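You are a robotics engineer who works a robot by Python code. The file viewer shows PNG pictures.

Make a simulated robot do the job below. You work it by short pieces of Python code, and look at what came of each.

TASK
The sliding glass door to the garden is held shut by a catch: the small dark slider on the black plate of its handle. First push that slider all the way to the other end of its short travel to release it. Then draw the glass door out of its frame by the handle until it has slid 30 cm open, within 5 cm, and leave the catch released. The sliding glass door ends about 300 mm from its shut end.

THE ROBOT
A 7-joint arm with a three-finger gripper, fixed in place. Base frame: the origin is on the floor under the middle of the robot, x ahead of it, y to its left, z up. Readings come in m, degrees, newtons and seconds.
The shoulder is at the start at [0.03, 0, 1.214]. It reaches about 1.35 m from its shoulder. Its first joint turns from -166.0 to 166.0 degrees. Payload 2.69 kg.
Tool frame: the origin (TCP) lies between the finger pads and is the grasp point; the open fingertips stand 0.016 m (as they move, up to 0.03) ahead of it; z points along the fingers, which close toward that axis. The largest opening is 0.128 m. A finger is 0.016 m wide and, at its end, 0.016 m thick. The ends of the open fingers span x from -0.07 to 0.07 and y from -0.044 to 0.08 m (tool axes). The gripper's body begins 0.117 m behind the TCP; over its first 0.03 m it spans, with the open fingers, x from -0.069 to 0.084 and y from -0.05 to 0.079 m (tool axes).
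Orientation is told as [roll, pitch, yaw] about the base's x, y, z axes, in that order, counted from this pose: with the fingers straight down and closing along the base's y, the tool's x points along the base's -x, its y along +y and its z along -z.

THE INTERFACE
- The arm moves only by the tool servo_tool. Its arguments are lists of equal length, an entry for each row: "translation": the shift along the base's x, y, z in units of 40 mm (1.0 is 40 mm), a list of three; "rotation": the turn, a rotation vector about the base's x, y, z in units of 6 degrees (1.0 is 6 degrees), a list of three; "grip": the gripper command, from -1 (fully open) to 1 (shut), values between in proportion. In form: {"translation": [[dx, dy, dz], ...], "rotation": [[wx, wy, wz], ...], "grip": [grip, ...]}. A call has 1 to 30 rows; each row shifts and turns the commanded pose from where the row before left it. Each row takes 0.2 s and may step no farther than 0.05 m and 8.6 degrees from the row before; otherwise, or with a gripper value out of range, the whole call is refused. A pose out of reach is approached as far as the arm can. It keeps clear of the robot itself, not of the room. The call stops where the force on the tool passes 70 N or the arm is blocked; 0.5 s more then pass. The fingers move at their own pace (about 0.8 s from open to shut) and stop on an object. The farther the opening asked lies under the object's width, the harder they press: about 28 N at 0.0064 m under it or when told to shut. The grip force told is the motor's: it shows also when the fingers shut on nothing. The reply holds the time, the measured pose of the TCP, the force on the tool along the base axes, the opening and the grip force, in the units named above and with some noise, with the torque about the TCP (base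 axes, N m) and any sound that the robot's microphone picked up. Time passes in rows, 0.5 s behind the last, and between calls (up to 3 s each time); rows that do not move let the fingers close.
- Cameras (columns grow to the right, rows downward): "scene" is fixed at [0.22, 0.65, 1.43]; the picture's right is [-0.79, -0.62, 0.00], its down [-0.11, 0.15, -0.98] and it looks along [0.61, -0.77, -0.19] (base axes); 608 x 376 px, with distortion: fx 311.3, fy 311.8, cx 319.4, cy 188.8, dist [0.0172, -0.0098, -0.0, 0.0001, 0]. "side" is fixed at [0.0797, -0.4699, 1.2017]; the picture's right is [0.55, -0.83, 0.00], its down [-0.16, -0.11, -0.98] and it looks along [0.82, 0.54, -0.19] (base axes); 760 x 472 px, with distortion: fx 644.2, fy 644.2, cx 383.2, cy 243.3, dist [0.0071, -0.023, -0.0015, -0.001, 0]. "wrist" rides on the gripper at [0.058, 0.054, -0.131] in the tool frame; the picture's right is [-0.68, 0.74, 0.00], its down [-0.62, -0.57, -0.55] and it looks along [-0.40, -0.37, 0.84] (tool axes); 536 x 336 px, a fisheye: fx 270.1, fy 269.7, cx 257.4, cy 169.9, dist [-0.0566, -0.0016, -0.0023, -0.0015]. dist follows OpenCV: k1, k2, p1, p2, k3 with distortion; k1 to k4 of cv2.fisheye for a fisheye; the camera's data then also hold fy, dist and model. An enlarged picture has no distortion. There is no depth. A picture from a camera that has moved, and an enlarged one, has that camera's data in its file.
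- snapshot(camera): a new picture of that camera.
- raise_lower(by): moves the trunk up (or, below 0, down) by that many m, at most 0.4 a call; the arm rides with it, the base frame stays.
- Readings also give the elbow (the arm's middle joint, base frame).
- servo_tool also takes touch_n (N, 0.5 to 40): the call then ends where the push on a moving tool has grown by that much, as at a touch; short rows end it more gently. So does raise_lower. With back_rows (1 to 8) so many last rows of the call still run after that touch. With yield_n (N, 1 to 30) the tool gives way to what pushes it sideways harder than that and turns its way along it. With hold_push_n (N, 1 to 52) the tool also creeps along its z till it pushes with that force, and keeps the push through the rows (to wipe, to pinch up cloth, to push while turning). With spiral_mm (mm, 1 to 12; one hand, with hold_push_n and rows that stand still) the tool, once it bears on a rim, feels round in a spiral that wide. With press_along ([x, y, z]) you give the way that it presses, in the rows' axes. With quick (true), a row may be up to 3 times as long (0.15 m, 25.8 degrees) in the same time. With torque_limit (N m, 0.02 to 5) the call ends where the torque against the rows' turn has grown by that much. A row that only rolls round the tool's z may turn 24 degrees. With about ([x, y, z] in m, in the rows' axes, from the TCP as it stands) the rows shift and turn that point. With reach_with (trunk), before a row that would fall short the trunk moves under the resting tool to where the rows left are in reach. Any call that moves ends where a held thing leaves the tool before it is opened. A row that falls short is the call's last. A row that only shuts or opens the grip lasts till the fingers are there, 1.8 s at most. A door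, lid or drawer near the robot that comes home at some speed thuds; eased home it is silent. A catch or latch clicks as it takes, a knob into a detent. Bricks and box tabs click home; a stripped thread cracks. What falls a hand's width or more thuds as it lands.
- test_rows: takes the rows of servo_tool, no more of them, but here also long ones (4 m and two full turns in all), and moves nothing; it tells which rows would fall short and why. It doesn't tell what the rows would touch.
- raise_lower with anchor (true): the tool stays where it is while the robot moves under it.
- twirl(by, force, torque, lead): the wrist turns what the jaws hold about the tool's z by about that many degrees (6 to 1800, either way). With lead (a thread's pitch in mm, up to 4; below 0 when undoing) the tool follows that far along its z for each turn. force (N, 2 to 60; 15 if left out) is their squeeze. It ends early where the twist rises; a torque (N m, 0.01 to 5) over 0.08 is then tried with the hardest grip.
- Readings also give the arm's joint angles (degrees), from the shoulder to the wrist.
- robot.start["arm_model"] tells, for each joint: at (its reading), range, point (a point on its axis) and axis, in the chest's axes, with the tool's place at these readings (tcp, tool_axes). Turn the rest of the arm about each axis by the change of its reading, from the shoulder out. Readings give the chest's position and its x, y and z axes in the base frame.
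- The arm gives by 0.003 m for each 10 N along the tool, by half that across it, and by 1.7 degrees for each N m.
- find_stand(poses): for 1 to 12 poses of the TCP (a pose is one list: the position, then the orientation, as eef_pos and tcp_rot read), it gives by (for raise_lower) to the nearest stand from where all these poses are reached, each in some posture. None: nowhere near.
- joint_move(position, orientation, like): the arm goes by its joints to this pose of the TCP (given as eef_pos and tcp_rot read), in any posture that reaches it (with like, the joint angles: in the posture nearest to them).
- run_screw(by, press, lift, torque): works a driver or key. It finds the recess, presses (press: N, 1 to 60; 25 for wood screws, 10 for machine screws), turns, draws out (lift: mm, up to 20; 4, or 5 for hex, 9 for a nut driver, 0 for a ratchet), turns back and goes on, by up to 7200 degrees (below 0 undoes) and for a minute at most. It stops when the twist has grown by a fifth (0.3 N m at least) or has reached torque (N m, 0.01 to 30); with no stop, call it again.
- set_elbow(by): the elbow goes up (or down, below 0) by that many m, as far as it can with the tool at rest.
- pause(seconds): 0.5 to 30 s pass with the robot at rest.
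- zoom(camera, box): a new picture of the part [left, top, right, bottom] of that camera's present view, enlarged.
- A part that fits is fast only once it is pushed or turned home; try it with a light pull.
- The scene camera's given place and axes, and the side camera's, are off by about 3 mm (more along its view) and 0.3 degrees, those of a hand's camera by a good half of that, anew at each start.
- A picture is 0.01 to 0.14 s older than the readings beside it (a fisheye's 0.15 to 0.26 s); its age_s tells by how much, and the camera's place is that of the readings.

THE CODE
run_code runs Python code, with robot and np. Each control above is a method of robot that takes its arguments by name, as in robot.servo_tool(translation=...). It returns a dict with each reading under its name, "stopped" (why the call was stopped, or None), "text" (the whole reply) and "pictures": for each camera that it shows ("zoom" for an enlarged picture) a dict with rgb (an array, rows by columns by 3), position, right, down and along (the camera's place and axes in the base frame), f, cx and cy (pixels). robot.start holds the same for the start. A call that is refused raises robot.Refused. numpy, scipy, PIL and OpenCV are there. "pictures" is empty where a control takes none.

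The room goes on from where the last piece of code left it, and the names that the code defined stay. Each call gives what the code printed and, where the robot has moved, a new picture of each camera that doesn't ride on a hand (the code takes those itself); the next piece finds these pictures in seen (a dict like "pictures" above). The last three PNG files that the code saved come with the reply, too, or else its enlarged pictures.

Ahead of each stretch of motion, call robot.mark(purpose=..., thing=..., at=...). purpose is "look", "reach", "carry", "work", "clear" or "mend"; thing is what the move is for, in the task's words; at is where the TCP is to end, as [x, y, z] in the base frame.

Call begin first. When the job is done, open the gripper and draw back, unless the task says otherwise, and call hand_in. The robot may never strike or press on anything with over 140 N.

Request:
begin()

```text
The code runs in /workdir/runs/start0.
time: 0.0
eef_pos: [0.655, -0.2405, 1.1262]
tcp_rot: [0.0, -0.1, 0.0]
contact_force: [-0.1, -0.9, 0.2]
moment: [-0.04, 0.0, -0.02]
grip_width: 0.1283
grasp_force: 0.0
joint angles: [21.1, 1.7, 40.8, 82.6, 0.0, 54.8, -21.1]
elbow: [0.2432, -0.0816, 1.661]
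trunk travel left (down, up): [-0.161, 0.189]
chest position: [0.0007, 0.0013, 1.2137]
chest axes: [[1.0, 0.0001, -0.0001], [-0.0001, 1.0, 0.0], [0.0001, 0.0, 1.0]]
at 0 s; pictures: scene, side
```

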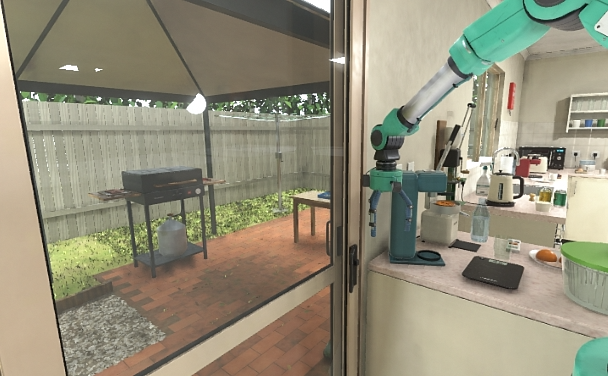

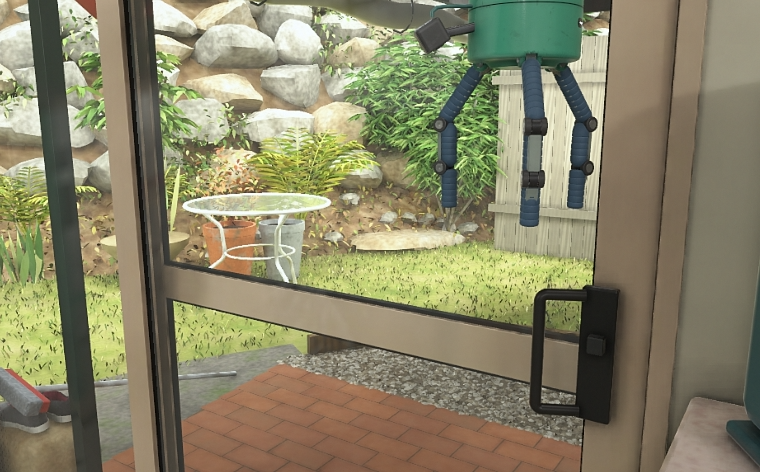

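```python
from PIL import Image
import cv2
print({k:v for k,v in robot.start.items() if k!='pictures'})
z1=robot.zoom(camera='side',box=[490,270,660,440])
z2=robot.zoom(camera='scene',box=[300,205,400,305])
w=robot.snapshot(camera='wrist')
for n,z in (('z1',z1),('z2',z2),('w',w)):
    for k,p in z['pictures'].items():
        print(n,k,{a:b for a,b in p.items() if a!='rgb'},p['rgb'].shape)
        Image.fromarray(p['rgb']).save(n+'.png')
```

```text
{'stopped': None, 'text': 'time: 0.0\neef_pos: [0.655, -0.2405, 1.1262]\ntcp_rot: [0.0, -0.1, 0.0]\ncontact_force: [-0.1, -0.9, 0.2]\nmoment: [-0.04, 0.0, -0.02]\ngrip_width: 0.1283\ngrasp_force: 0.0\njoint angles: [21.1, 1.7, 40.8, 82.6, 0.0, 54.8, -21.1]\nelbow: [0.2432, -0.0816, 1.661]\ntrunk travel left (down, up): [-0.161, 0.189]\nchest position: [0.0007, 0.0013, 1.2137]\nchest axes: [[1.0, 0.0001, -0.0001], [-0.0001, 1.0, 0.0], [0.0001, 0.0, 1.0]]', 'time': 0.0, 'eef_pos': [0.655, -0.2405, 1.1262], 'tcp_rot': [0.0, -0.1, 0.0], 'contact_force': [-0.1, -0.9, 0.2], 'moment': [-0.04, 0.0, -0.02], 'grip_width': 0.1283, 'grasp_force': 0.0, 'joint angles': [21.1, 1.7, 40.8, 82.6, 0.0, 54.8, -21.1], 'elbow': [0.2432, -0.0816, 1.661], 'trunk travel left (down, up)': [-0.161, 0.189], 'chest position': [0.0007, 0.0013, 1.2137], 'chest axes': [[1.0, 0.0001, -0.0001], [-0.0001, 1.0, 0.0], [0.0001, 0.0, 1.0]], 'arm_model': {'at': [21.14, 1.72, 40.85, 82.61, 0.0, 54.83, -21.15], 'range': [[-164.0, 164.0], [-84.0, 118.0], [-26.0, 95.0], [2.0, 147.0], [-164.0, 164.0], [-115.0, 115.0], [-172.0, 172.0]], 'point': [[0.0299, 0.0, -0.1777], [0.0299, 0.0, 0.0003], [0.0376, -0.003, 0.2758], [0.2424, -0.0821, 0.4483], [0.3907, -0.1395, 0.3913], [0.6545, -0.2415, 0.192], [0.6545, -0.2415, 0.122]], 'axis': [[0.0001, 0.0, -1.0], [0.3606, 0.9327,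 0.0], [0.3606, 0.9327, 0.0], [0.3606, 0.9327, 0.0], [0.7625, -0.2948, -0.576], [0.3607, 0.9327, 0.0001], [0.0, 0.0001, -1.0]], 'slides': [False, False, False, False, False, False, False], 'tcp': [0.6545, -0.2415, -0.088], 'tool_axes': [[-1.0, -0.0001, 0.0], [-0.0001, 1.0, 0.0001], [0.0, 0.0001, -1.0]]}}
z1 zoom {'position': array([ 0.0797, -0.4699,  1.2017]), 'right': array([ 0.5515, -0.8342,  0.    ]), 'down': array([-0.162 , -0.1071, -0.981 ]), 'along': array([ 0.8183,  0.541 , -0.1942]), 'f': 1785.4, 'cx': -152.7, 'cy': -74.3, 'age_s': 0.035} (473, 760, 3)
z2 zoom {'position': array([0.22, 0.65, 1.43]), 'right': array([-0.7877, -0.6161,  0.    ]), 'down': array([-0.1142,  0.146 , -0.9827]), 'along': array([ 0.6054, -0.774 , -0.1854]), 'f': 1180.0, 'cx': 188.1, 'cy': -61.4, 'age_s': 0.044} (378, 608, 3)
w wrist {'position': array([ 0.5977, -0.189 ,  1.2564]), 'right': array([0.6764, 0.7365, 0.0012]), 'down': array([ 0.6157, -0.5664,  0.5477]), 'along': array([ 0.4041, -0.3697, -0.8367]), 'f': 270.1, 'cx': 257.4, 'cy': 169.9, 'fy': 269.7, 'dist': array([-0.0566, -0.0016, -0.0023, -0.0015]), 'model': 'fisheye', 'age_s': 0.183} (336, 536, 3)
at 0 s; pictures: z1.png, z2.png, w.png
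```

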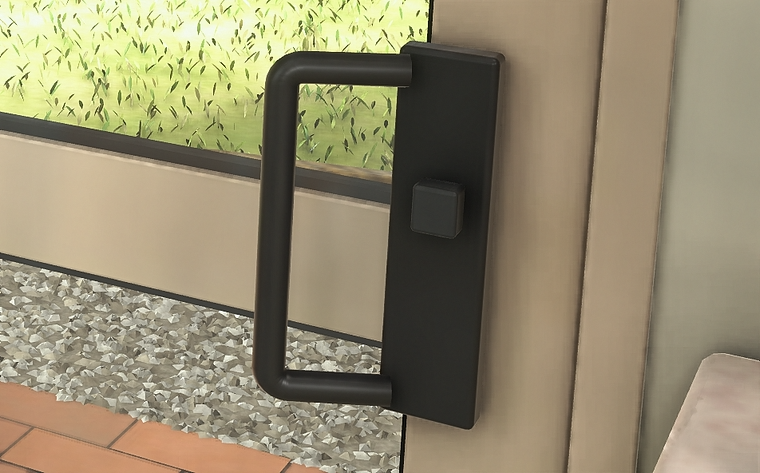

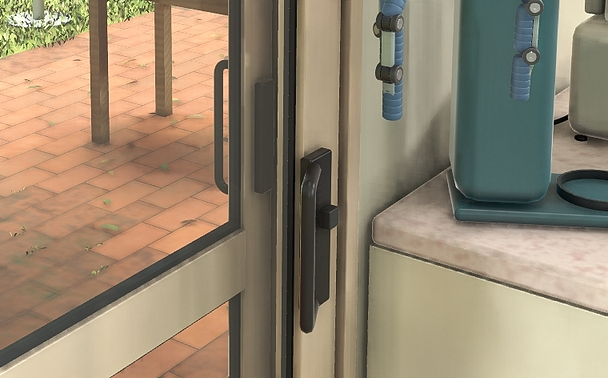

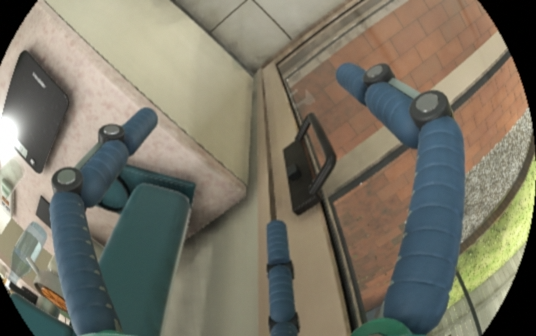

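```python
def zz(cam,box,name,gamma=0.6):
    p=robot.zoom(camera=cam,box=box)['pictures']['zoom']
    im=(255*(p['rgb']/255.)**gamma).astype(np.uint8)
    Image.fromarray(im).save(name+'.png')
    print(name,{a:b for a,b in p.items() if a!='rgb'},p['rgb'].shape)
    return p
A=zz('side',[515,278,635,430],'A')
B=zz('scene',[330,238,376,298],'B')
C=zz('wrist',[260,105,360,220],'C')
```

```text
A {'position': array([ 0.0797, -0.4699,  1.2017]), 'right': array([ 0.5515, -0.8342,  0.    ]), 'down': array([-0.162 , -0.1071, -0.981 ]), 'along': array([ 0.8183,  0.541 , -0.1942]), 'f': 1997.6, 'cx': -215.7, 'cy': -107.9, 'age_s': 0.035} (473, 760, 3)
B {'position': array([0.22, 0.65, 1.43]), 'right': array([-0.7877, -0.6161,  0.    ]), 'down': array([-0.1142,  0.146 , -0.9827]), 'along': array([ 0.6054, -0.774 , -0.1854]), 'f': 1968.9, 'cx': 91.7, 'cy': -310.6, 'age_s': 0.044} (378, 608, 3)
C {'position': array([ 0.5977, -0.189 ,  1.2564]), 'right': array([0.6764, 0.7365, 0.0012]), 'down': array([ 0.6157, -0.5664,  0.5477]), 'along': array([ 0.4041, -0.3697, -0.8367]), 'f': 1160.9, 'cx': 22.5, 'cy': 303.8, 'age_s': 0.183} (536, 536, 3)
at 0 s; pictures: A.png, B.png, C.png
```

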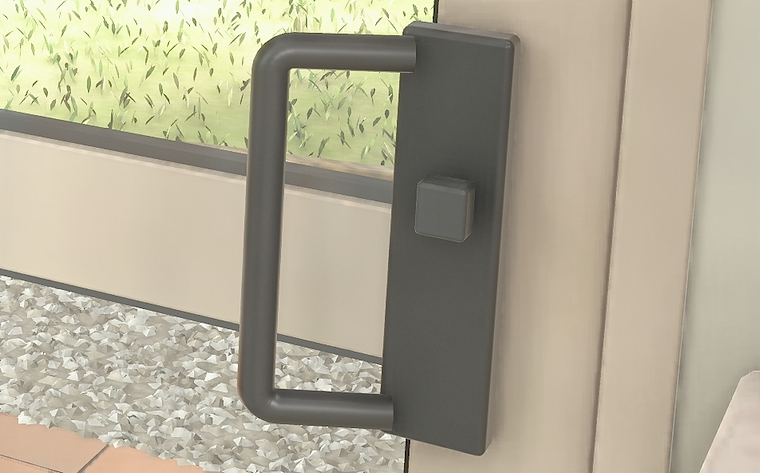

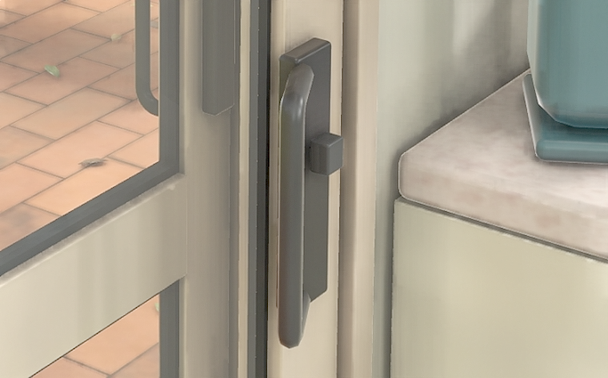

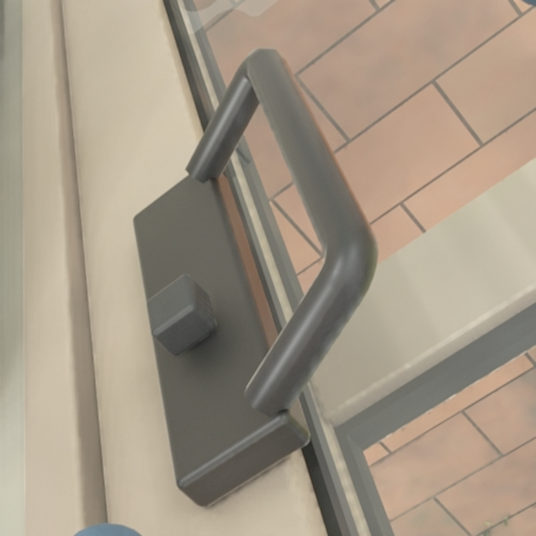

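```python
np.set_printoptions(precision=4,suppress=True)
def ray(p,uv):
    u,v=uv
    if 'dist' in p and p.get('dist') is not None:
        K=np.array([[p['f'],0,p['cx']],[0,p.get('fy',p['f']),p['cy']],[0,0,1]])
        pt=np.array([[[u,v]]],float)
        if p.get('model')=='fisheye': x,y=cv2.fisheye.undistortPoints(pt,K,np.array(p['dist']))[0,0]
        else: x,y=cv2.undistortPoints(pt,K,np.array(p['dist']))[0,0]
    else:
        x,y=(u-p['cx'])/p['f'],(v-p['cy'])/p['f']
    d=x*np.array(p['right'])+y*np.array(p['down'])+np.array(p['along'])
    return np.array(p['position']),d/np.linalg.norm(d)
def tri(*obs):
    M=np.zeros((3,3));b=np.zeros(3);rs=[]
    for p,uv in obs:
        o,d=ray(p,uv);P=np.eye(3)-np.outer(d,d);M+=P;b+=P@o;rs.append((o,P))
    X=np.linalg.solve(M,b)
    return X,np.array([np.linalg.norm(P@(X-o)) for o,P in rs])*1000
def proj(p,X):
    d=np.array(X)-p['position'];c=np.array([d@p['right'],d@p['down'],d@p['along']])
    if p.get('dist') is not None:
        K=np.array([[p['f'],0,p['cx']],[0,p.get('fy',p['f']),p['cy']],[0,0,1]])
        if p.get('model')=='fisheye': return cv2.fisheye.projectPoints(c.reshape(1,1,3),np.zeros(3),np.zeros(3),K,np.array(p['dist']))[0][0,0]
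        return cv2.projectPoints(c.reshape(1,1,3),np.zeros(3),np.zeros(3),K,np.array(p['dist']))[0][0,0]
    return np.array([p['cx']+p['f']*c[0]/c[2],p['cy']+p['f']*c[1]/c[2]])
pts={'plateTR':[(513,40),(329,42),(179,485)],'plateTL':[(405,28),(295,61),(287,413)],'plateBR':[(483,455),(327,290),(134,217)],
'slTR':[(468,190),(342,138),(156,333)],'slTL':[(418,181),(327,146),(195,305)],'slBL':[(415,233),(327,175),(184,275)],'slBR':[(464,242),(342,166),(147,301)],
'barTop':[(272,55),(292,103),(350,255)],'barBot':[(258,403),(290,333),(263,65)],'postTop':[(412,54),(303,76),(268,397)],'postBot':[(391,412),(303,303),(201,170)]}
for k,v in pts.items():
    print(k,*tri((A,v[0]),(B,v[1]),(C,v[2])), tri((A,v[0]),(B,v[1]))[0])
S=robot.start['pictures']['side'];Sc=robot.start['pictures']['scene']
Image.fromarray(S['rgb']).resize((1520,944),Image.LANCZOS).save('S.png')
Image.fromarray(Sc['rgb']).resize((1520,940),Image.LANCZOS).save('Sc.png')
Image.fromarray(w['pictures']['wrist']['rgb']).resize((1072,672),Image.LANCZOS).save('W.png')
```

```text
plateTR [ 0.7911 -0.3072  1.011 ] [2.3992 1.8771 0.8413] [ 0.7912 -0.3077  1.0112]
plateTL [ 0.7909 -0.2695  1.0104] [1.7509 1.4708 0.5277] [ 0.7909 -0.2699  1.0105]
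plateBR [ 0.7905 -0.3077  0.8532] [1.9372 2.9738 1.6738] [ 0.7892 -0.3082  0.8534]
slTR [ 0.777  -0.2987  0.9579] [2.3543 2.7965 1.5427] [ 0.7761 -0.2994  0.958 ]
slTL [ 0.7766 -0.282   0.9586] [1.5632 2.3562 0.9845] [ 0.7757 -0.282   0.9586]
slBL [ 0.7763 -0.2828  0.9397] [0.8339 1.7706 1.1272] [ 0.7754 -0.2825  0.9397]
slBR [ 0.7764 -0.2992  0.9395] [1.4275 1.9695 1.2046] [ 0.7756 -0.2997  0.9395]
barTop [ 0.7667 -0.2298  1.0017] [0.4622 0.7339 0.3519] [ 0.767  -0.2298  1.0017]
barBot [ 0.7681 -0.2308  0.8643] [0.3522 1.8952 1.985 ] [ 0.7663 -0.2308  0.8645]
postTop [ 0.7885 -0.2731  1.0016] [1.9906 2.4775 1.179 ] [ 0.7878 -0.2737  1.0015]
postBot [ 0.7874 -0.2738  0.8615] [2.936  4.4761 2.1947] [ 0.7856 -0.2743  0.8616]
at 0 s; pictures: S.png, Sc.png, W.png
```

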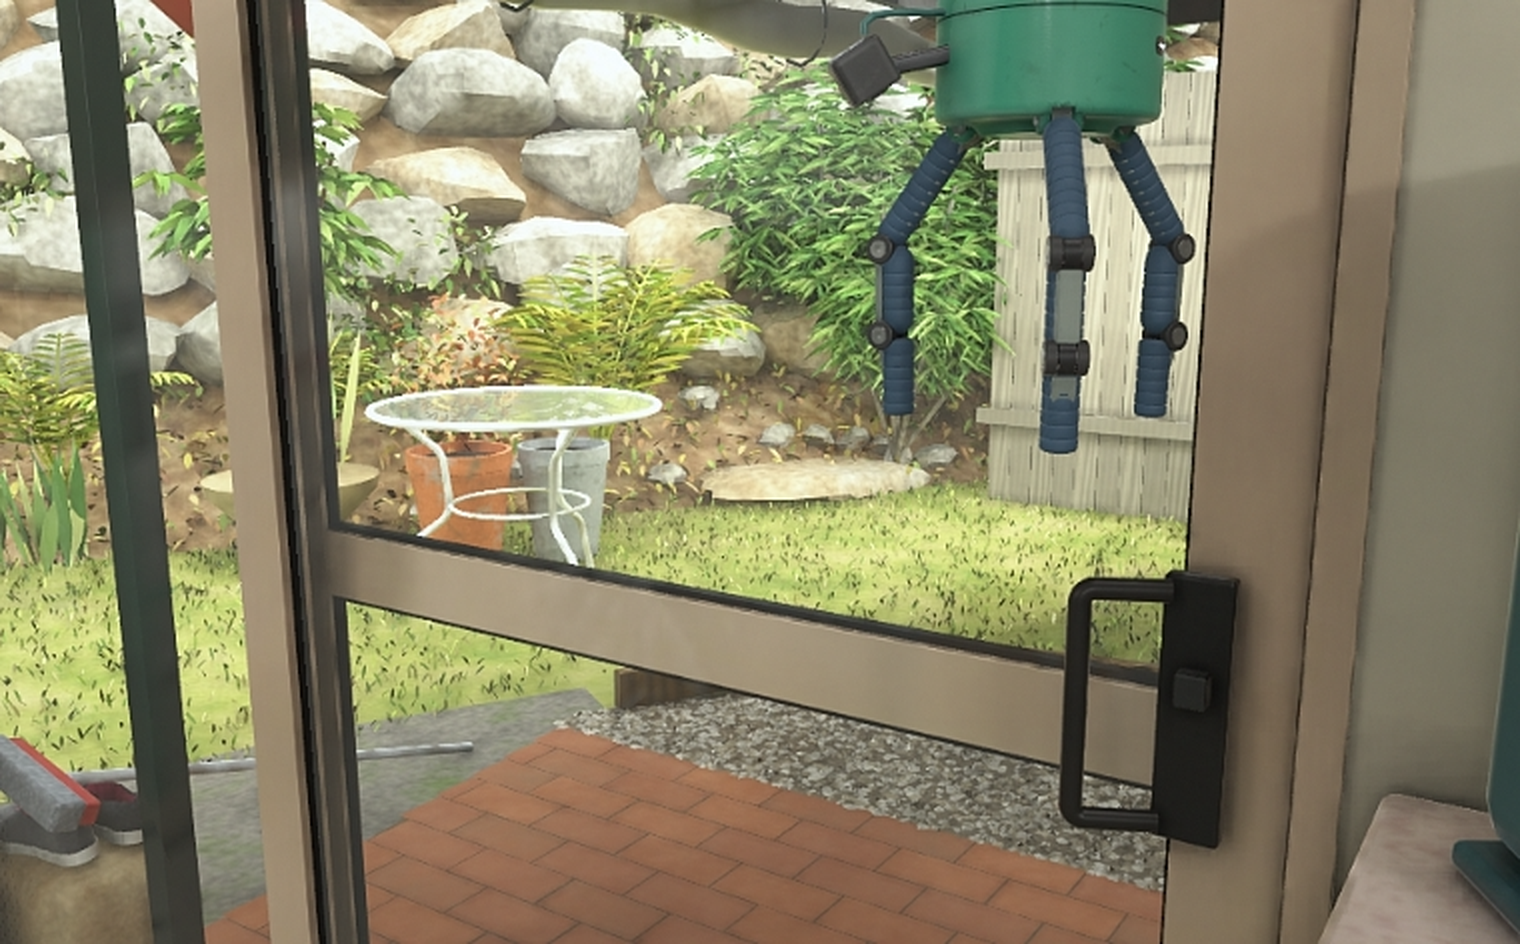

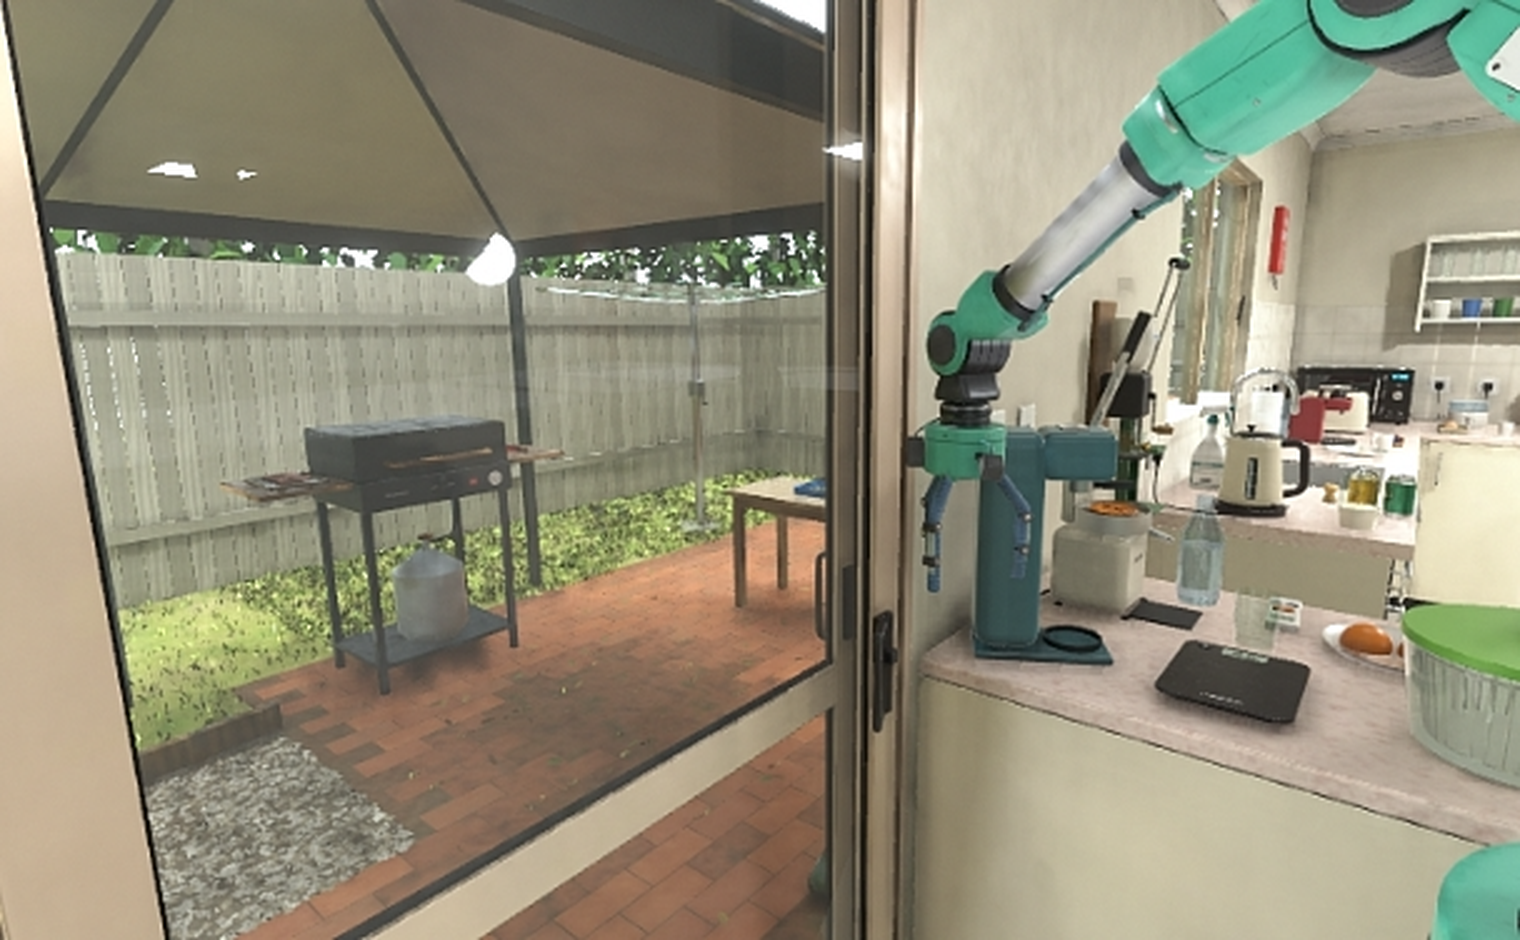

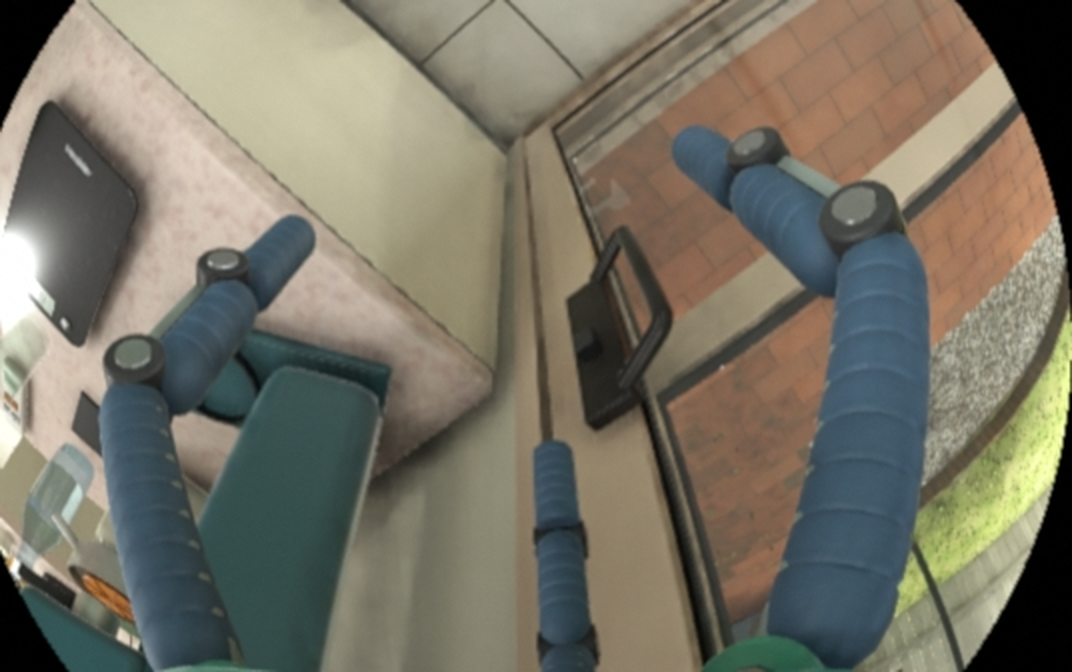

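```python
W0=w['pictures']['wrist']
def onplane(p,uv,ax,val):
    o,d=ray(p,uv);return o+d*(val-o[ax])/d[ax]
# rail line, intersect with x planes -> z should be constant
for xx in (0.80,0.81):
    print([onplane(S,(u/2,v/2),0,xx) for u,v in [(340,532),(700,601),(1060,669),(345,598),(1055,757)]])
for a,b in [((340,532),(1060,669)),((345,598),(1055,757))]:
    n=np.cross(ray(S,np.array(a)/2)[1],ray(S,np.array(b)/2)[1]);d=np.cross(n,[0,0,1]);print('side dir',d/np.linalg.norm(d))
for a,b in [((365,938),(830,668)),((520,938),(825,712))]:
    n=np.cross(ray(Sc,np.array(a)/2.5)[1],ray(Sc,np.array(b)/2.5)[1]);d=np.cross(n,[0,0,1]);print('scene dir',d/np.linalg.norm(d))
print('counter corner',tri((S,(1385/2,797/2)),(Sc,(922/2.5,655/2.5)),(W0,(492/2,385/2))))
print('counter edge',onplane(Sc,(1519/2.5,825/2.5),2,0.9))
print('rail corner',tri((Sc,(833/2.5,668/2.5)),(W0,(657/2,397/2))))
D=robot.zoom(camera='side',box=[565,310,627,385])['pictures']['zoom']
E=robot.zoom(camera='wrist',box=[270,145,320,200])['pictures']['zoom']
for n,p in (('D',D),('E',E)):
    Image.fromarray(np.clip((p['rgb'].astype(float)-10)*4,0,255).astype(np.uint8)).save(n+'.png')
F=zz('side',[420,100,610,235],'F',0.8)
```

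```text
[array([0.8   , 0.4591, 0.9401]), array([0.8   , 0.0637, 0.9404]), array([ 0.8   , -0.2075,  0.9411]), array([0.8   , 0.4583, 0.8796]), array([ 0.8   , -0.207 ,  0.8841])]
[array([0.81  , 0.472 , 0.9365]), array([0.81  , 0.0711, 0.9368]), array([ 0.81  , -0.2038,  0.9375]), array([0.81  , 0.4711, 0.8751]), array([ 0.81  , -0.2033,  0.8797])]
side dir [-0.004  1.     0.   ]
side dir [-0.0154  0.9999  0.    ]
scene dir [ 0.0042  1.     -0.    ]
scene dir [-0.0559  0.9984  0.    ]
counter corner (array([ 0.7853, -0.3905,  0.9104]), array([2.5982, 2.7525, 4.5629]))
counter edge [ 0.0766 -0.4271  0.9   ]
rail corner (array([ 0.8949, -0.2963,  0.8973]), array([4.6663, 4.6663]))
F {'position': array([ 0.0797, -0.4699,  1.2017]), 'right': array([ 0.5515, -0.8342,  0.    ]), 'down': array([-0.162 , -0.1071, -0.981 ]), 'along': array([ 0.8183,  0.541 , -0.1942]), 'f': 2256.2, 'cx': -82.0, 'cy': 501.1, 'age_s': 0.035} (473, 760, 3)
at 0 s; pictures: D.png, E.png, F.png
```

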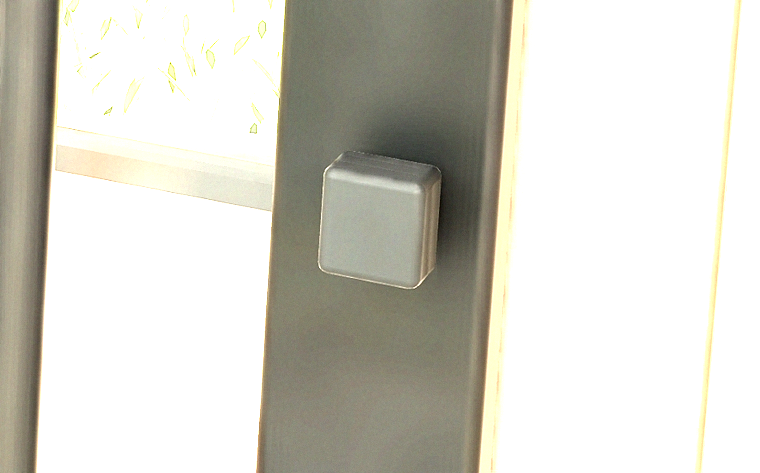

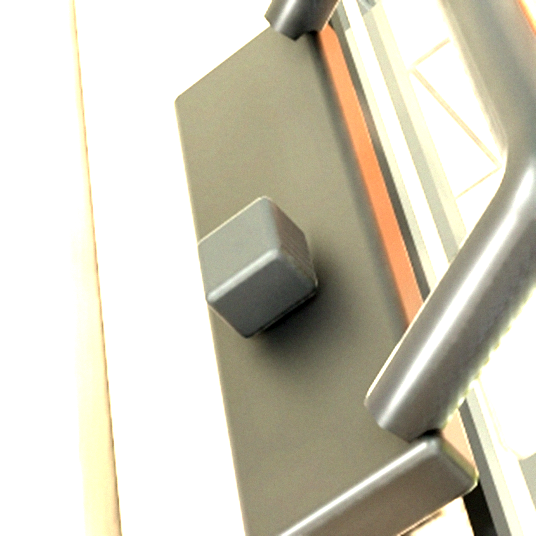

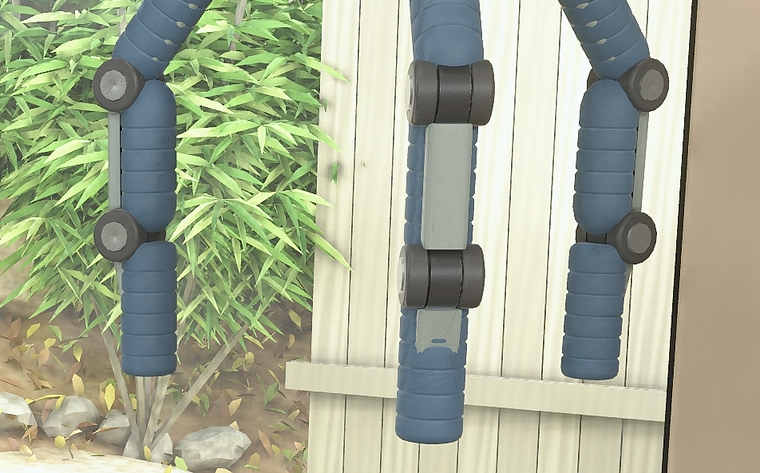

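```python
from scipy.spatial.transform import Rotation as Rot, Slerp
from scipy.optimize import least_squares
am=robot.start['arm_model'];q0=np.array(am['at']);chest=np.array(robot.start['chest position'])
R0=np.diag([-1.,1,-1])
def fk(q,allp=False):
    R=np.eye(3);t=np.zeros(3);P=[]
    for i in range(7):
        p=np.array(am['point'][i]);a=np.array(am['axis'][i]);a=a/np.linalg.norm(a)
        P.append(R@p+t+chest)
        Ri=Rot.from_rotvec(a*np.radians(q[i]-q0[i])).as_matrix()
        t=R@(p-Ri@p)+t;R=R@Ri
    pos=R@np.array(am['tcp'])+t+chest
    return (pos,R@R0,P) if allp else (pos,R@R0)
def RM(rpy): return Rot.from_euler('xyz',rpy,degrees=True).as_matrix()@R0
rng=np.array(am['range'])
def ik(p,R,qs):
    def f(q):
        pp,RR=fk(q);return np.r_[(pp-p)*1000,Rot.from_matrix(RR@R.T).as_rotvec()*300,(q-qs)*0.01]
    r=least_squares(f,np.clip(qs,rng[:,0]+.1,rng[:,1]-.1),bounds=(rng[:,0],rng[:,1]));return r.x,np.linalg.norm(r.fun[:6])
Rh=RM([0,-90,0])
p0=np.array(robot.start['eef_pos'])
def rows(Ps,Rs,G):
    T=[((Ps[i+1]-Ps[i])/0.04).tolist() for i in range(len(Ps)-1)]
    Wr=[(Rot.from_matrix(Rs[i+1]@Rs[i].T).as_rotvec(degrees=True)/6).tolist() for i in range(len(Ps)-1)]
    return dict(translation=T,rotation=Wr,grip=[float(g) for g in (G if hasattr(G,'__len__') else [G]*len(T))])
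def ease(n,a=0.25):
    t=(np.arange(n)+.5)/n;v=np.minimum(1,np.minimum(t,1-t)/a);return np.r_[0,np.cumsum(v)/v.sum()]
p1=np.array([0.725,-0.281,0.949])
n=22;s=ease(n)
Ps=[p0+(p1-p0)*np.array([u**2,u,u]) for u in s]
# swing about the arm plane's normal first, square up later
ax=np.array([0.3606,0.9327,0])
Rend_in=Rot.from_rotvec(ax*np.radians(-90)).as_matrix()@R0
corr=Rot.from_matrix(Rend_in.T@Rh)
for name in ('straight','plane'):
    Rs=[]
    for u in s:
        if name=='straight': Rs.append(RM([0,-90*u,0]))
        else:
            k=np.clip((u-0.4)/0.6,0,1)**1.5
            Rs.append(Rot.from_euler('z',21.14*k,degrees=True).as_matrix()@Rot.from_rotvec(ax*np.radians(-90*u)).as_matrix()@Rot.from_euler('z',-21.14*u,degrees=True).as_matrix()@R0)
    print(name,Rot.from_matrix(Rs[-1]@Rh.T).as_rotvec(degrees=True))
    q=q0.copy()
    for P_,R_ in zip(Ps,Rs):
        q,e=ik(P_,R_,q);print(np.round(q,0),round(e,2))
    print(fk(q,True)[2])
    print(robot.test_rows(**rows(Ps,Rs,0))['text'])
```

```text
straight [0. 0. 0.]
[ 21.   2.  41.  83.  -0.  55. -21.] 0.0
[ 21.   1.  41.  83.   0.  54. -21.] 0.0
[ 22.   1.  42.  84.   1.  52. -22.] 0.0
[ 22.  -1.  43.  85.   2.  49. -23.] 0.0
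[ 23.  -2.  44.  86.   4.  45. -26.] 0.0
[ 24.  -4.  46.  88.   8.  39. -29.] 0.0
[ 25.  -7.  49.  90.  14.  33. -35.] 0.0
[ 26.  -9.  53.  90.  22.  27. -44.] 0.0
[ 27. -14.  60.  88.  34.  23. -56.] 0.0
[ 28. -20.  71.  83.  47.  21. -69.] 0.0
[ 29. -28.  83.  77.  59.  21. -80.] 0.0
[ 31. -35.  95.  71.  70.  22. -92.] 0.0
[  32.  -33.   95.   73.   92.   24. -114.] 0.0
[  32.  -30.   95.   74.  110.   28. -132.] 0.0
[  33.  -26.   95.   75.  122.   34. -144.] 0.0
[  34.  -22.   95.   74.  130.   42. -153.] 0.0
[  34.  -17.   95.   73.  135.   49. -159.] 0.0
[  34.  -11.   95.   70.  139.   57. -163.] 0.0
[  35.   -7.   95.   68.  141.   63. -165.] 0.0
[  34.   -3.   95.   65.  142.   67. -167.] 0.0
[  34.    0.   95.   63.  143.   71. -167.] 0.0
[  34.    2.   95.   62.  144.   72. -168.] 0.0
[  34.    2.   95.   62.  144.   73. -168.] 0.0
[array([0.0306, 0.0013, 1.036 ]), array([0.0306, 0.0013, 1.214 ]), array([ 0.0404, -0.0054,  1.4894]), array([ 0.2614, -0.1559,  1.409 ]), array([ 0.3438, -0.2121,  1.2726]), array([ 0.445, -0.281,  0.949]), array([ 0.515, -0.281,  0.949])]
every row is in reach
plane [0.0025 0.0017 0.0025]
[ 21.   2.  41.  83.  -0.  55. -21.] 0.0
[ 21.   1.  41.  83.   0.  54. -21.] 0.0
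[ 21.   1.  42.  84.   0.  52. -21.] 0.0
[ 21.  -1.  43.  85.   0.  49. -20.] 0.0
[ 21.  -2.  44.  87.   0.  44. -20.] 0.0
[ 22.  -5.  46.  89.   0.  38. -19.] 0.0
[ 22.  -7.  48.  91.   0.  30. -18.] 0.0
[ 22.  -9.  51.  93.   1.  22. -17.] 0.0
[ 22. -11.  53.  95.   2.  14. -17.] 0.0
[ 22. -13.  57.  95.   6.   6. -20.] 0.0
[ 23. -25.  76.  85.  17.   4. -30.] 0.01
[ 23. -38.  95.  75.  40.   4. -53.] 0.02
[  24.  -36.   95.   77.  144.    8. -158.] 0.05
[  25.  -33.   95.   78.  155.   17. -169.] 0.0
[  26.  -29.   95.   79.  156.   27. -171.] 0.0
[  28.  -25.   95.   78.  155.   37. -172.] 0.0
[  30.  -19.   95.   76.  153.   46. -171.] 0.0
[  31.  -13.   95.   73.  151.   55. -171.] 0.0
[  32.   -8.   95.   70.  148.   62. -170.] 0.0
[  33.   -3.   95.   66.  146.   67. -169.] 0.0
[  34.   -0.   95.   64.  145.   70. -169.] 0.0
[  34.    2.   95.   62.  144.   72. -168.] 0.0
[  34.    2.   95.   62.  144.   73. -168.] 0.0
[array([0.0306, 0.0013, 1.036 ]), array([0.0306, 0.0013, 1.214 ]), array([ 0.0404, -0.0054,  1.4894]), array([ 0.2614, -0.1559,  1.409 ]), array([ 0.3438, -0.2121,  1.2726]), array([ 0.445, -0.281,  0.949]), array([ 0.515, -0.281,  0.949])]
would fall short: row 12 (row 12: joint 3 at its end (1 is at the shoulder); short by 0.01 m and 5.0 degrees; another posture of the arm reaches the last pose; with reach_with the robot looks for a place from which the rows are in reach)
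at 0 s; pictures: scene, side
```

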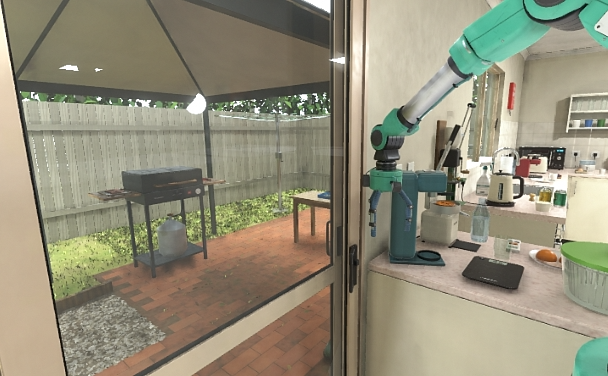

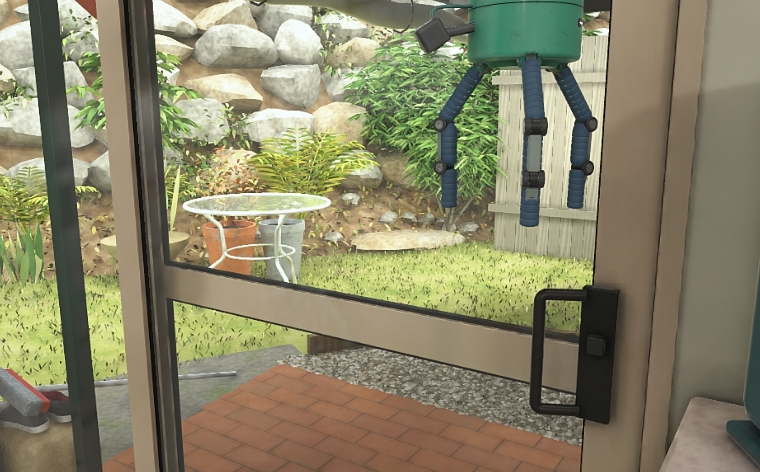

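```python
p1=np.array([0.705,-0.281,0.949])
for seed in ([34,0,70,90,-36,-73,12],[34,5,60,100,-36,-73,12],[34,10,50,110,-36,-73,12]):
    q1,e=ik(p1,Rh,np.array(seed,float));print(np.round(q1,1),e)
    for u in np.linspace(0,1,9):
        p,R,P=fk(q0+(q1-q0)*u,True)
        tips=np.array([p+R@np.array(t) for t in ([0,.08,.03],[.07,-.044,.03],[-.07,-.044,.03])])
        print('  ',p,'maxx',tips[:,0].max().round(3),'miny',tips[:,1].min().round(3),'elbow',P[3],'wrist',P[5])
    q=q1
    for y in (-0.28,-0.23,-0.1,0,0.07):
        q,e=ik(np.array([0.76,y,0.935]),Rh,q);print('   slide',np.round(q),round(e,2))
```

```text
[ 35.6  14.1  75.2  79.6 -36.1 -81.    6.5] 0.0006036631660317901
   [ 0.6552 -0.2402  1.1257] maxx 0.725 miny -0.284 elbow [ 0.2431 -0.0808  1.662 ] wrist [ 0.6552 -0.2402  1.4057]
   [ 0.6914 -0.2931  1.0672] maxx 0.763 miny -0.342 elbow [ 0.2624 -0.0968  1.6384] wrist [ 0.6449 -0.2588  1.3412]
   [ 0.722  -0.3348  1.0208] maxx 0.794 miny -0.385 elbow [ 0.2786 -0.113   1.6131] wrist [ 0.6283 -0.2743  1.2776]
   [ 0.7463 -0.3615  0.9853] maxx 0.816 miny -0.414 elbow [ 0.2916 -0.1291  1.5863] wrist [ 0.606  -0.2863  1.2156]
   [ 0.7626 -0.3716  0.9597] maxx 0.829 miny -0.428 elbow [ 0.3015 -0.1449  1.5583] wrist [ 0.5782 -0.2944  1.1558]
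   [ 0.7687 -0.3656  0.9435] maxx 0.828 miny -0.423 elbow [ 0.3082 -0.16    1.5293] wrist [ 0.5456 -0.2981  1.0987]
   [ 0.7624 -0.3456  0.9364] maxx 0.813 miny -0.402 elbow [ 0.3117 -0.1741  1.4997] wrist [ 0.5088 -0.2973  1.0448]
   [ 0.7415 -0.3157  0.9383] maxx 0.782 miny -0.368 elbow [ 0.3122 -0.187   1.4697] wrist [ 0.4684 -0.2916  0.9948]
   [ 0.705 -0.281  0.949] maxx 0.735 miny -0.325 elbow [ 0.3097 -0.1984  1.4397] wrist [ 0.425 -0.281  0.949]
   slide [ 32.  19.  73.  74. -33. -78.   7.] 0.0
   slide [ 27.  17.  74.  76. -28. -79.   6.] 0.0
   slide [ 13.  14.  77.  81. -13. -82.   2.] 0.0
   slide [  0.  13.  77.  82.  -0. -83.   0.] 0.0
   slide [ -9.  14.  77.  81.   9. -82.  -1.] 0.0
[ 35.6  20.5  65.3  86.8 -35.8 -84.    4.3] 0.0007124057008014649
   [ 0.6552 -0.2402  1.1257] maxx 0.725 miny -0.284 elbow [ 0.2431 -0.0808  1.662 ] wrist [ 0.6552 -0.2402  1.4057]
   [ 0.6914 -0.2929  1.0654] maxx 0.764 miny -0.342 elbow [ 0.2648 -0.0978  1.64  ] wrist [ 0.6452 -0.2589  1.3395]
   [ 0.7219 -0.334   1.0174] maxx 0.794 miny -0.383 elbow [ 0.2838 -0.1154  1.6162] wrist [ 0.6286 -0.2744  1.2746]
   [ 0.746  -0.3599  0.9807] maxx 0.817 miny -0.413 elbow [ 0.2998 -0.1332  1.5908] wrist [ 0.6061 -0.2864  1.2119]
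   [ 0.7622 -0.3691  0.9545] maxx 0.829 miny -0.426 elbow [ 0.3128 -0.151   1.5641] wrist [ 0.5781 -0.2943  1.1518]
   [ 0.7682 -0.3624  0.9382] maxx 0.829 miny -0.42 elbow [ 0.3229 -0.1686  1.5361] wrist [ 0.5453 -0.298   1.0949]
   [ 0.7619 -0.3423  0.9319] maxx 0.814 miny -0.399 elbow [ 0.3299 -0.1855  1.5073] wrist [ 0.5084 -0.297   1.0419]
   [ 0.7412 -0.3133  0.9356] maxx 0.783 miny -0.365 elbow [ 0.334  -0.2017  1.4777] wrist [ 0.468  -0.2914  0.9931]
   [ 0.705 -0.281  0.949] maxx 0.735 miny -0.325 elbow [ 0.3353 -0.2167  1.4477] wrist [ 0.425 -0.281  0.949]
   slide [ 32.  25.  63.  81. -32. -81.   6.] 0.0
   slide [ 27.  23.  64.  84. -27. -83.   4.] 0.0
   slide [ 13.  21.  67.  88. -13. -85.   1.] 0.0
   slide [  0.  20.  67.  89.  -0. -86.   0.] 0.0
   slide [ -9.  20.  67.  88.   9. -86.  -1.] 0.0
[ 35.6  27.   55.   94.  -35.7 -86.7   2.3] 0.0008184686406154118
   [ 0.6552 -0.2402  1.1257] maxx 0.725 miny -0.284 elbow [ 0.2431 -0.0808  1.662 ] wrist [ 0.6552 -0.2402  1.4057]
   [ 0.6915 -0.2928  1.0639] maxx 0.764 miny -0.341 elbow [ 0.2673 -0.0988  1.6416] wrist [ 0.6456 -0.259   1.338 ]
   [ 0.7219 -0.3334  1.0146] maxx 0.795 miny -0.383 elbow [ 0.2889 -0.1177  1.6193] wrist [ 0.6291 -0.2747  1.2721]
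   [ 0.746  -0.3585  0.9768] maxx 0.818 miny -0.412 elbow [ 0.3078 -0.1372  1.5951] wrist [ 0.6065 -0.2866  1.2087]
   [ 0.762  -0.3669  0.9498] maxx 0.83 miny -0.424 elbow [ 0.3239 -0.157   1.5694] wrist [ 0.5783 -0.2944  1.1483]
   [ 0.768  -0.3594  0.9335] maxx 0.829 miny -0.418 elbow [ 0.3371 -0.1768  1.5421] wrist [ 0.5453 -0.2979  1.0917]
   [ 0.7616 -0.3392  0.9279] maxx 0.814 miny -0.396 elbow [ 0.3474 -0.1964  1.5136] wrist [ 0.5082 -0.2969  1.0392]
   [ 0.741  -0.3111  0.9333] maxx 0.783 miny -0.363 elbow [ 0.3548 -0.2156  1.4839] wrist [ 0.4678 -0.2913  0.9915]
   [ 0.705 -0.281  0.949] maxx 0.735 miny -0.325 elbow [ 0.3594 -0.234   1.4534] wrist [ 0.425 -0.281  0.949]
   slide [ 32.  31.  53.  89. -32. -84.   4.] 0.0
   slide [ 27.  30.  54.  91. -27. -85.   2.] 0.0
   slide [ 13.  27.  57.  95. -13. -89.   0.] 0.0
   slide [  0.  27.  57.  96.  -0. -90.  -0.] 0.0
   slide [ -9.  27.  57.  95.   9. -89.  -0.] 0.0
at 0 s; pictures: none, as the robot has not moved
```

```python
def sm(x): x=np.clip(x,0,1);return x*x*(3-2*x)
sh=np.array([0.0306,0.0013])
def plan(p1,n=26,npitch=22,k0=15):
    s=ease(n);sp=np.r_[ease(npitch,0.2),np.ones(n-npitch)]
    Ps=[p0+(p1-p0)*np.array([u**2,u**1.5,u]) for u in s];Rs=[]
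    az0=np.degrees(np.arctan2(*(p0[:2]-sh)[::-1]))
    for i,(P_,u) in enumerate(zip(Ps,sp)):
        az=np.degrees(np.arctan2(*(P_[:2]-sh)[::-1]))
        k=sm((i-k0)/(n-k0))
        Rs.append(Rot.from_euler('ZYZ',[az*(1-k),-90*u,-az0*(1-u)],degrees=True).as_matrix()@R0)
    return Ps,Rs
p1=np.array([0.72,-0.280,0.949])
for k0 in (12,14,16):
    Ps,Rs=plan(p1,k0=k0)
    ex=[np.array([0.76,-0.28,0.949]),np.array([0.76,-0.23,0.93]),np.array([0.76,0.08,0.93])]
    print(k0,robot.test_rows(**rows(Ps+ex,Rs+[Rh]*3,0))['text'])
    r=rows(Ps,Rs,0);print(np.linalg.norm(r['rotation'],axis=1).max()*6)
s=ease(22);Ps=[p0+(p1-p0)*np.array([u**2,u,u]) for u in s];Rs=[RM([0,-90*u,0]) for u in s]
print('straight',robot.test_rows(**rows(Ps+ex,Rs+[Rh]*3,0))['text'])
```

```text
12 every row is in reach
5.594201899232256
14 every row is in reach
5.599496474277194
16 every row is in reach
5.415872181098512
straight would fall short: row 25 (row 25: joint 3, 7 at its end (1 is at the shoulder); short by 0.234 m and 2.0 degrees; another posture of the arm reaches the last pose; with reach_with the robot looks for a place from which the rows are in reach)
at 0 s; pictures: scene, side
```

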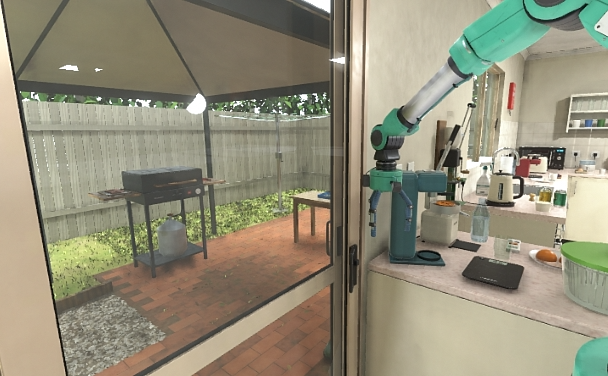

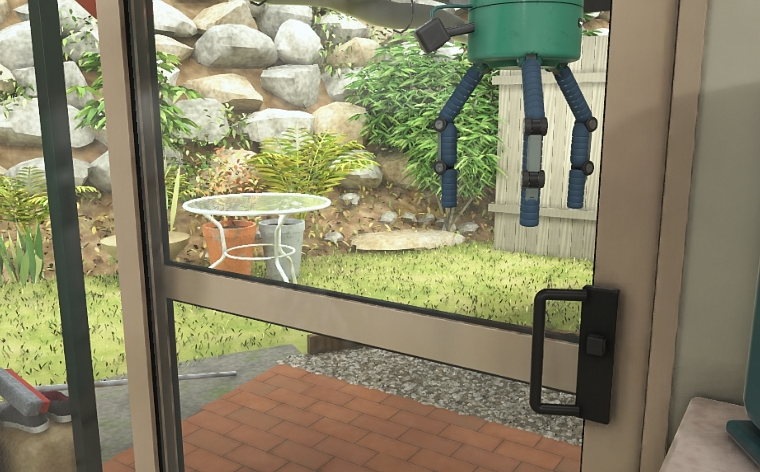

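```python
Ps,Rs=plan(p1,k0=15)
g1=0.44
G=list(-1+(g1+1)*sm(np.arange(1,27)/16))
robot.mark(purpose='reach',thing='slider of the catch',at=[0.758,-0.280,0.949])
r=robot.servo_tool(**rows(Ps,Rs,G));print(r['text'])
A2=zz('side',[515,278,635,430],'A2')
B2=zz('scene',[335,238,395,298],'B2')
C2=zz('wrist',[190,90,330,230],'C2')
```

```text
time: 5.5
eef_pos: [0.7204, -0.2803, 0.9469]
tcp_rot: [-154.4, -89.9, 154.3]
contact_force: [-1.0, 0.8, -1.4]
moment: [0.03, -0.01, 0.0]
grip_width: 0.0366
grasp_force: 0.0
joint angles: [34.4, 11.2, 80.9, 73.6, -35.2, -78.4, 8.1]
elbow: [0.3038, -0.1882, 1.4294]
joints allow a turn about the tool's z of: [170.0, -180.0]
trunk travel left (down, up): [-0.161, 0.189]
chest position: [0.0007, 0.0012, 1.2136]
chest axes: [[1.0, 0.0001, -0.0001], [-0.0001, 1.0, 0.0001], [0.0001, -0.0001, 1.0]]
A2 {'position': array([ 0.0797, -0.4699,  1.2017]), 'right': array([ 0.5515, -0.8342,  0.    ]), 'down': array([-0.162 , -0.1071, -0.981 ]), 'along': array([ 0.8183,  0.541 , -0.1942]), 'f': 1997.6, 'cx': -215.7, 'cy': -107.9, 'age_s': 0.026} (473, 760, 3)
B2 {'position': array([0.22, 0.65, 1.43]), 'right': array([-0.7877, -0.6161,  0.    ]), 'down': array([-0.1142,  0.146 , -0.9827]), 'along': array([ 0.6054, -0.774 , -0.1854]), 'f': 1968.9, 'cx': 15.7, 'cy': -310.6, 'age_s': 0.035} (378, 608, 3)
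C2 {'position': array([ 0.5891, -0.2276,  0.8882]), 'right': array([0.0007, 0.7355, 0.6775]), 'down': array([-0.5495, -0.5658,  0.6147]), 'along': array([ 0.8355, -0.3727,  0.4038]), 'f': 970.5, 'cx': 257.5, 'cy': 307.8, 'age_s': 0.174} (536, 536, 3)
at 6 s; pictures: scene, side, A2.png, B2.png, C2.png
```

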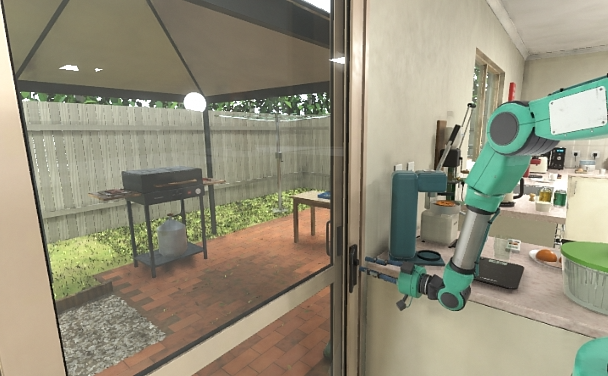

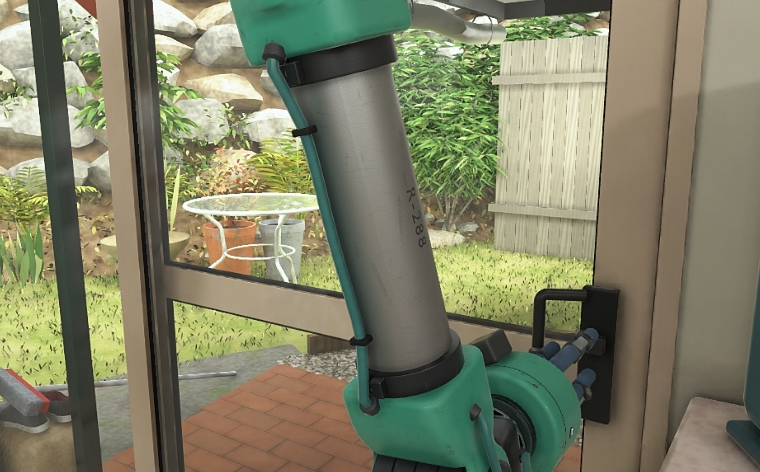

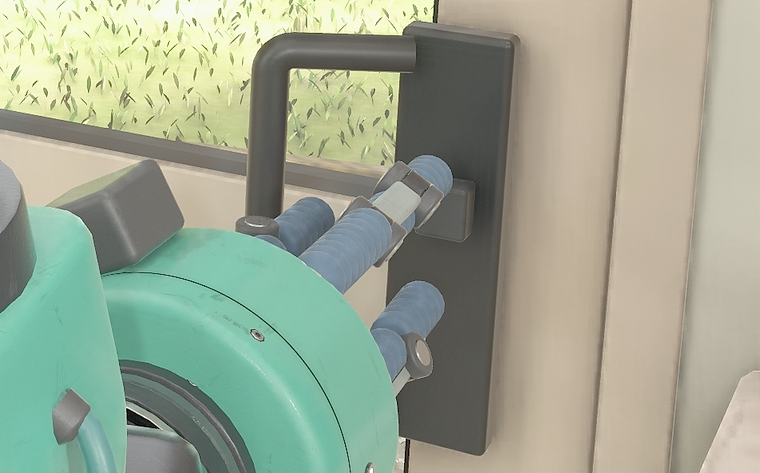

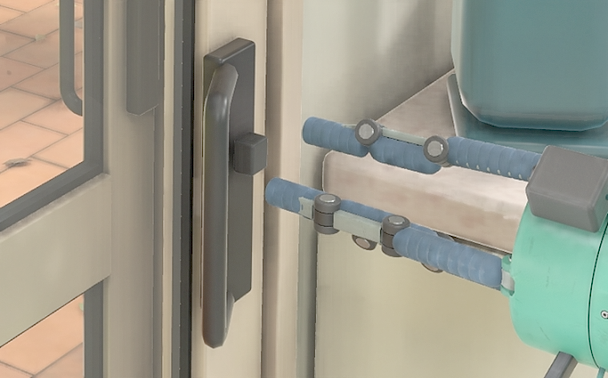

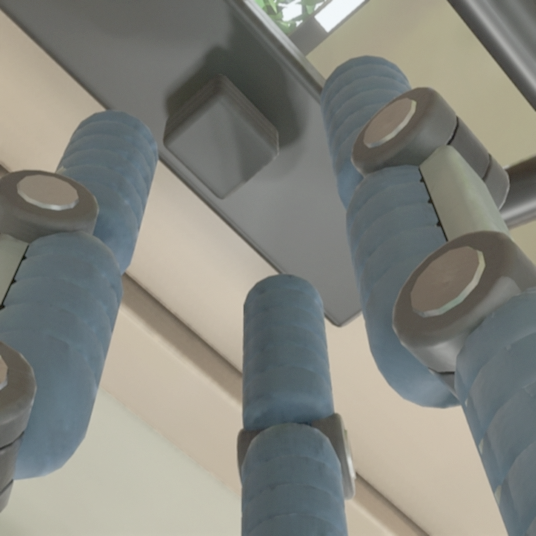

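```python
print('upper',tri((A2,(430,177)),(B2,(305,130)),(C2,(283,305))))
print('thumb',tri((A2,(313,218)),(B2,(268,191)),(C2,(366,92))))
print('lower',tri((A2,(422,302)),(C2,(117,146))))
print('slTR',tri((A2,(468,190)),(B2,(266,138)),(C2,(222,198))))
print('slTL',tri((A,(418,181)),(B2,(251,146)),(C2,(278,152))))
print('slBL',tri((A,(415,233)),(B2,(251,175)),(C2,(220,92))))
print('slBR',tri((A,(464,242)),(B2,(266,166)),(C2,(164,142))))
print('plTR',tri((A,(513,40)),(B,(329,42)),(C2,(338,325))))
print('wrist only',[tri((C,a),(C2,b)) for a,b in [((156,333),(222,198)),((195,305),(278,152)),((184,275),(220,92)),((147,301),(164,142)),((179,485),(338,325))]])
```

```text
upper (array([ 0.7484, -0.2946,  0.97  ]), array([2.1879, 1.3347, 1.7263]))
thumb (array([ 0.7484, -0.2547,  0.947 ]), array([2.175 , 1.1258, 1.6966]))
lower (array([ 0.7512, -0.2941,  0.9245]), array([1.1243, 1.1243]))
slTR (array([ 0.7782, -0.2995,  0.9561]), array([3.4431, 2.5249, 2.6573]))
slTL (array([ 0.7779, -0.2825,  0.9564]), array([3.239 , 2.0819, 2.7772]))
slBL (array([ 0.7771, -0.2825,  0.9379]), array([2.2606, 1.7466, 2.4439]))
slBR (array([ 0.7774, -0.2994,  0.9378]), array([2.458 , 2.0856, 2.5448]))
plTR (array([ 0.7943, -0.3084,  1.0089]), array([3.5819, 2.6801, 3.2131]))
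wrist only [(array([ 0.7804, -0.299 ,  0.9541]), array([0.0887, 0.0887])), (array([ 0.7803, -0.283 ,  0.9544]), array([0.2555, 0.2555])), (array([ 0.7797, -0.2834,  0.9363]), array([0.9519, 0.9519])), (array([ 0.7795, -0.2992,  0.9361]), array([0.4645, 0.4645])), (array([ 0.7951, -0.3083,  1.0058]), array([0.4175, 0.4175]))]
at 6 s; pictures: none, as the robot has not moved
```

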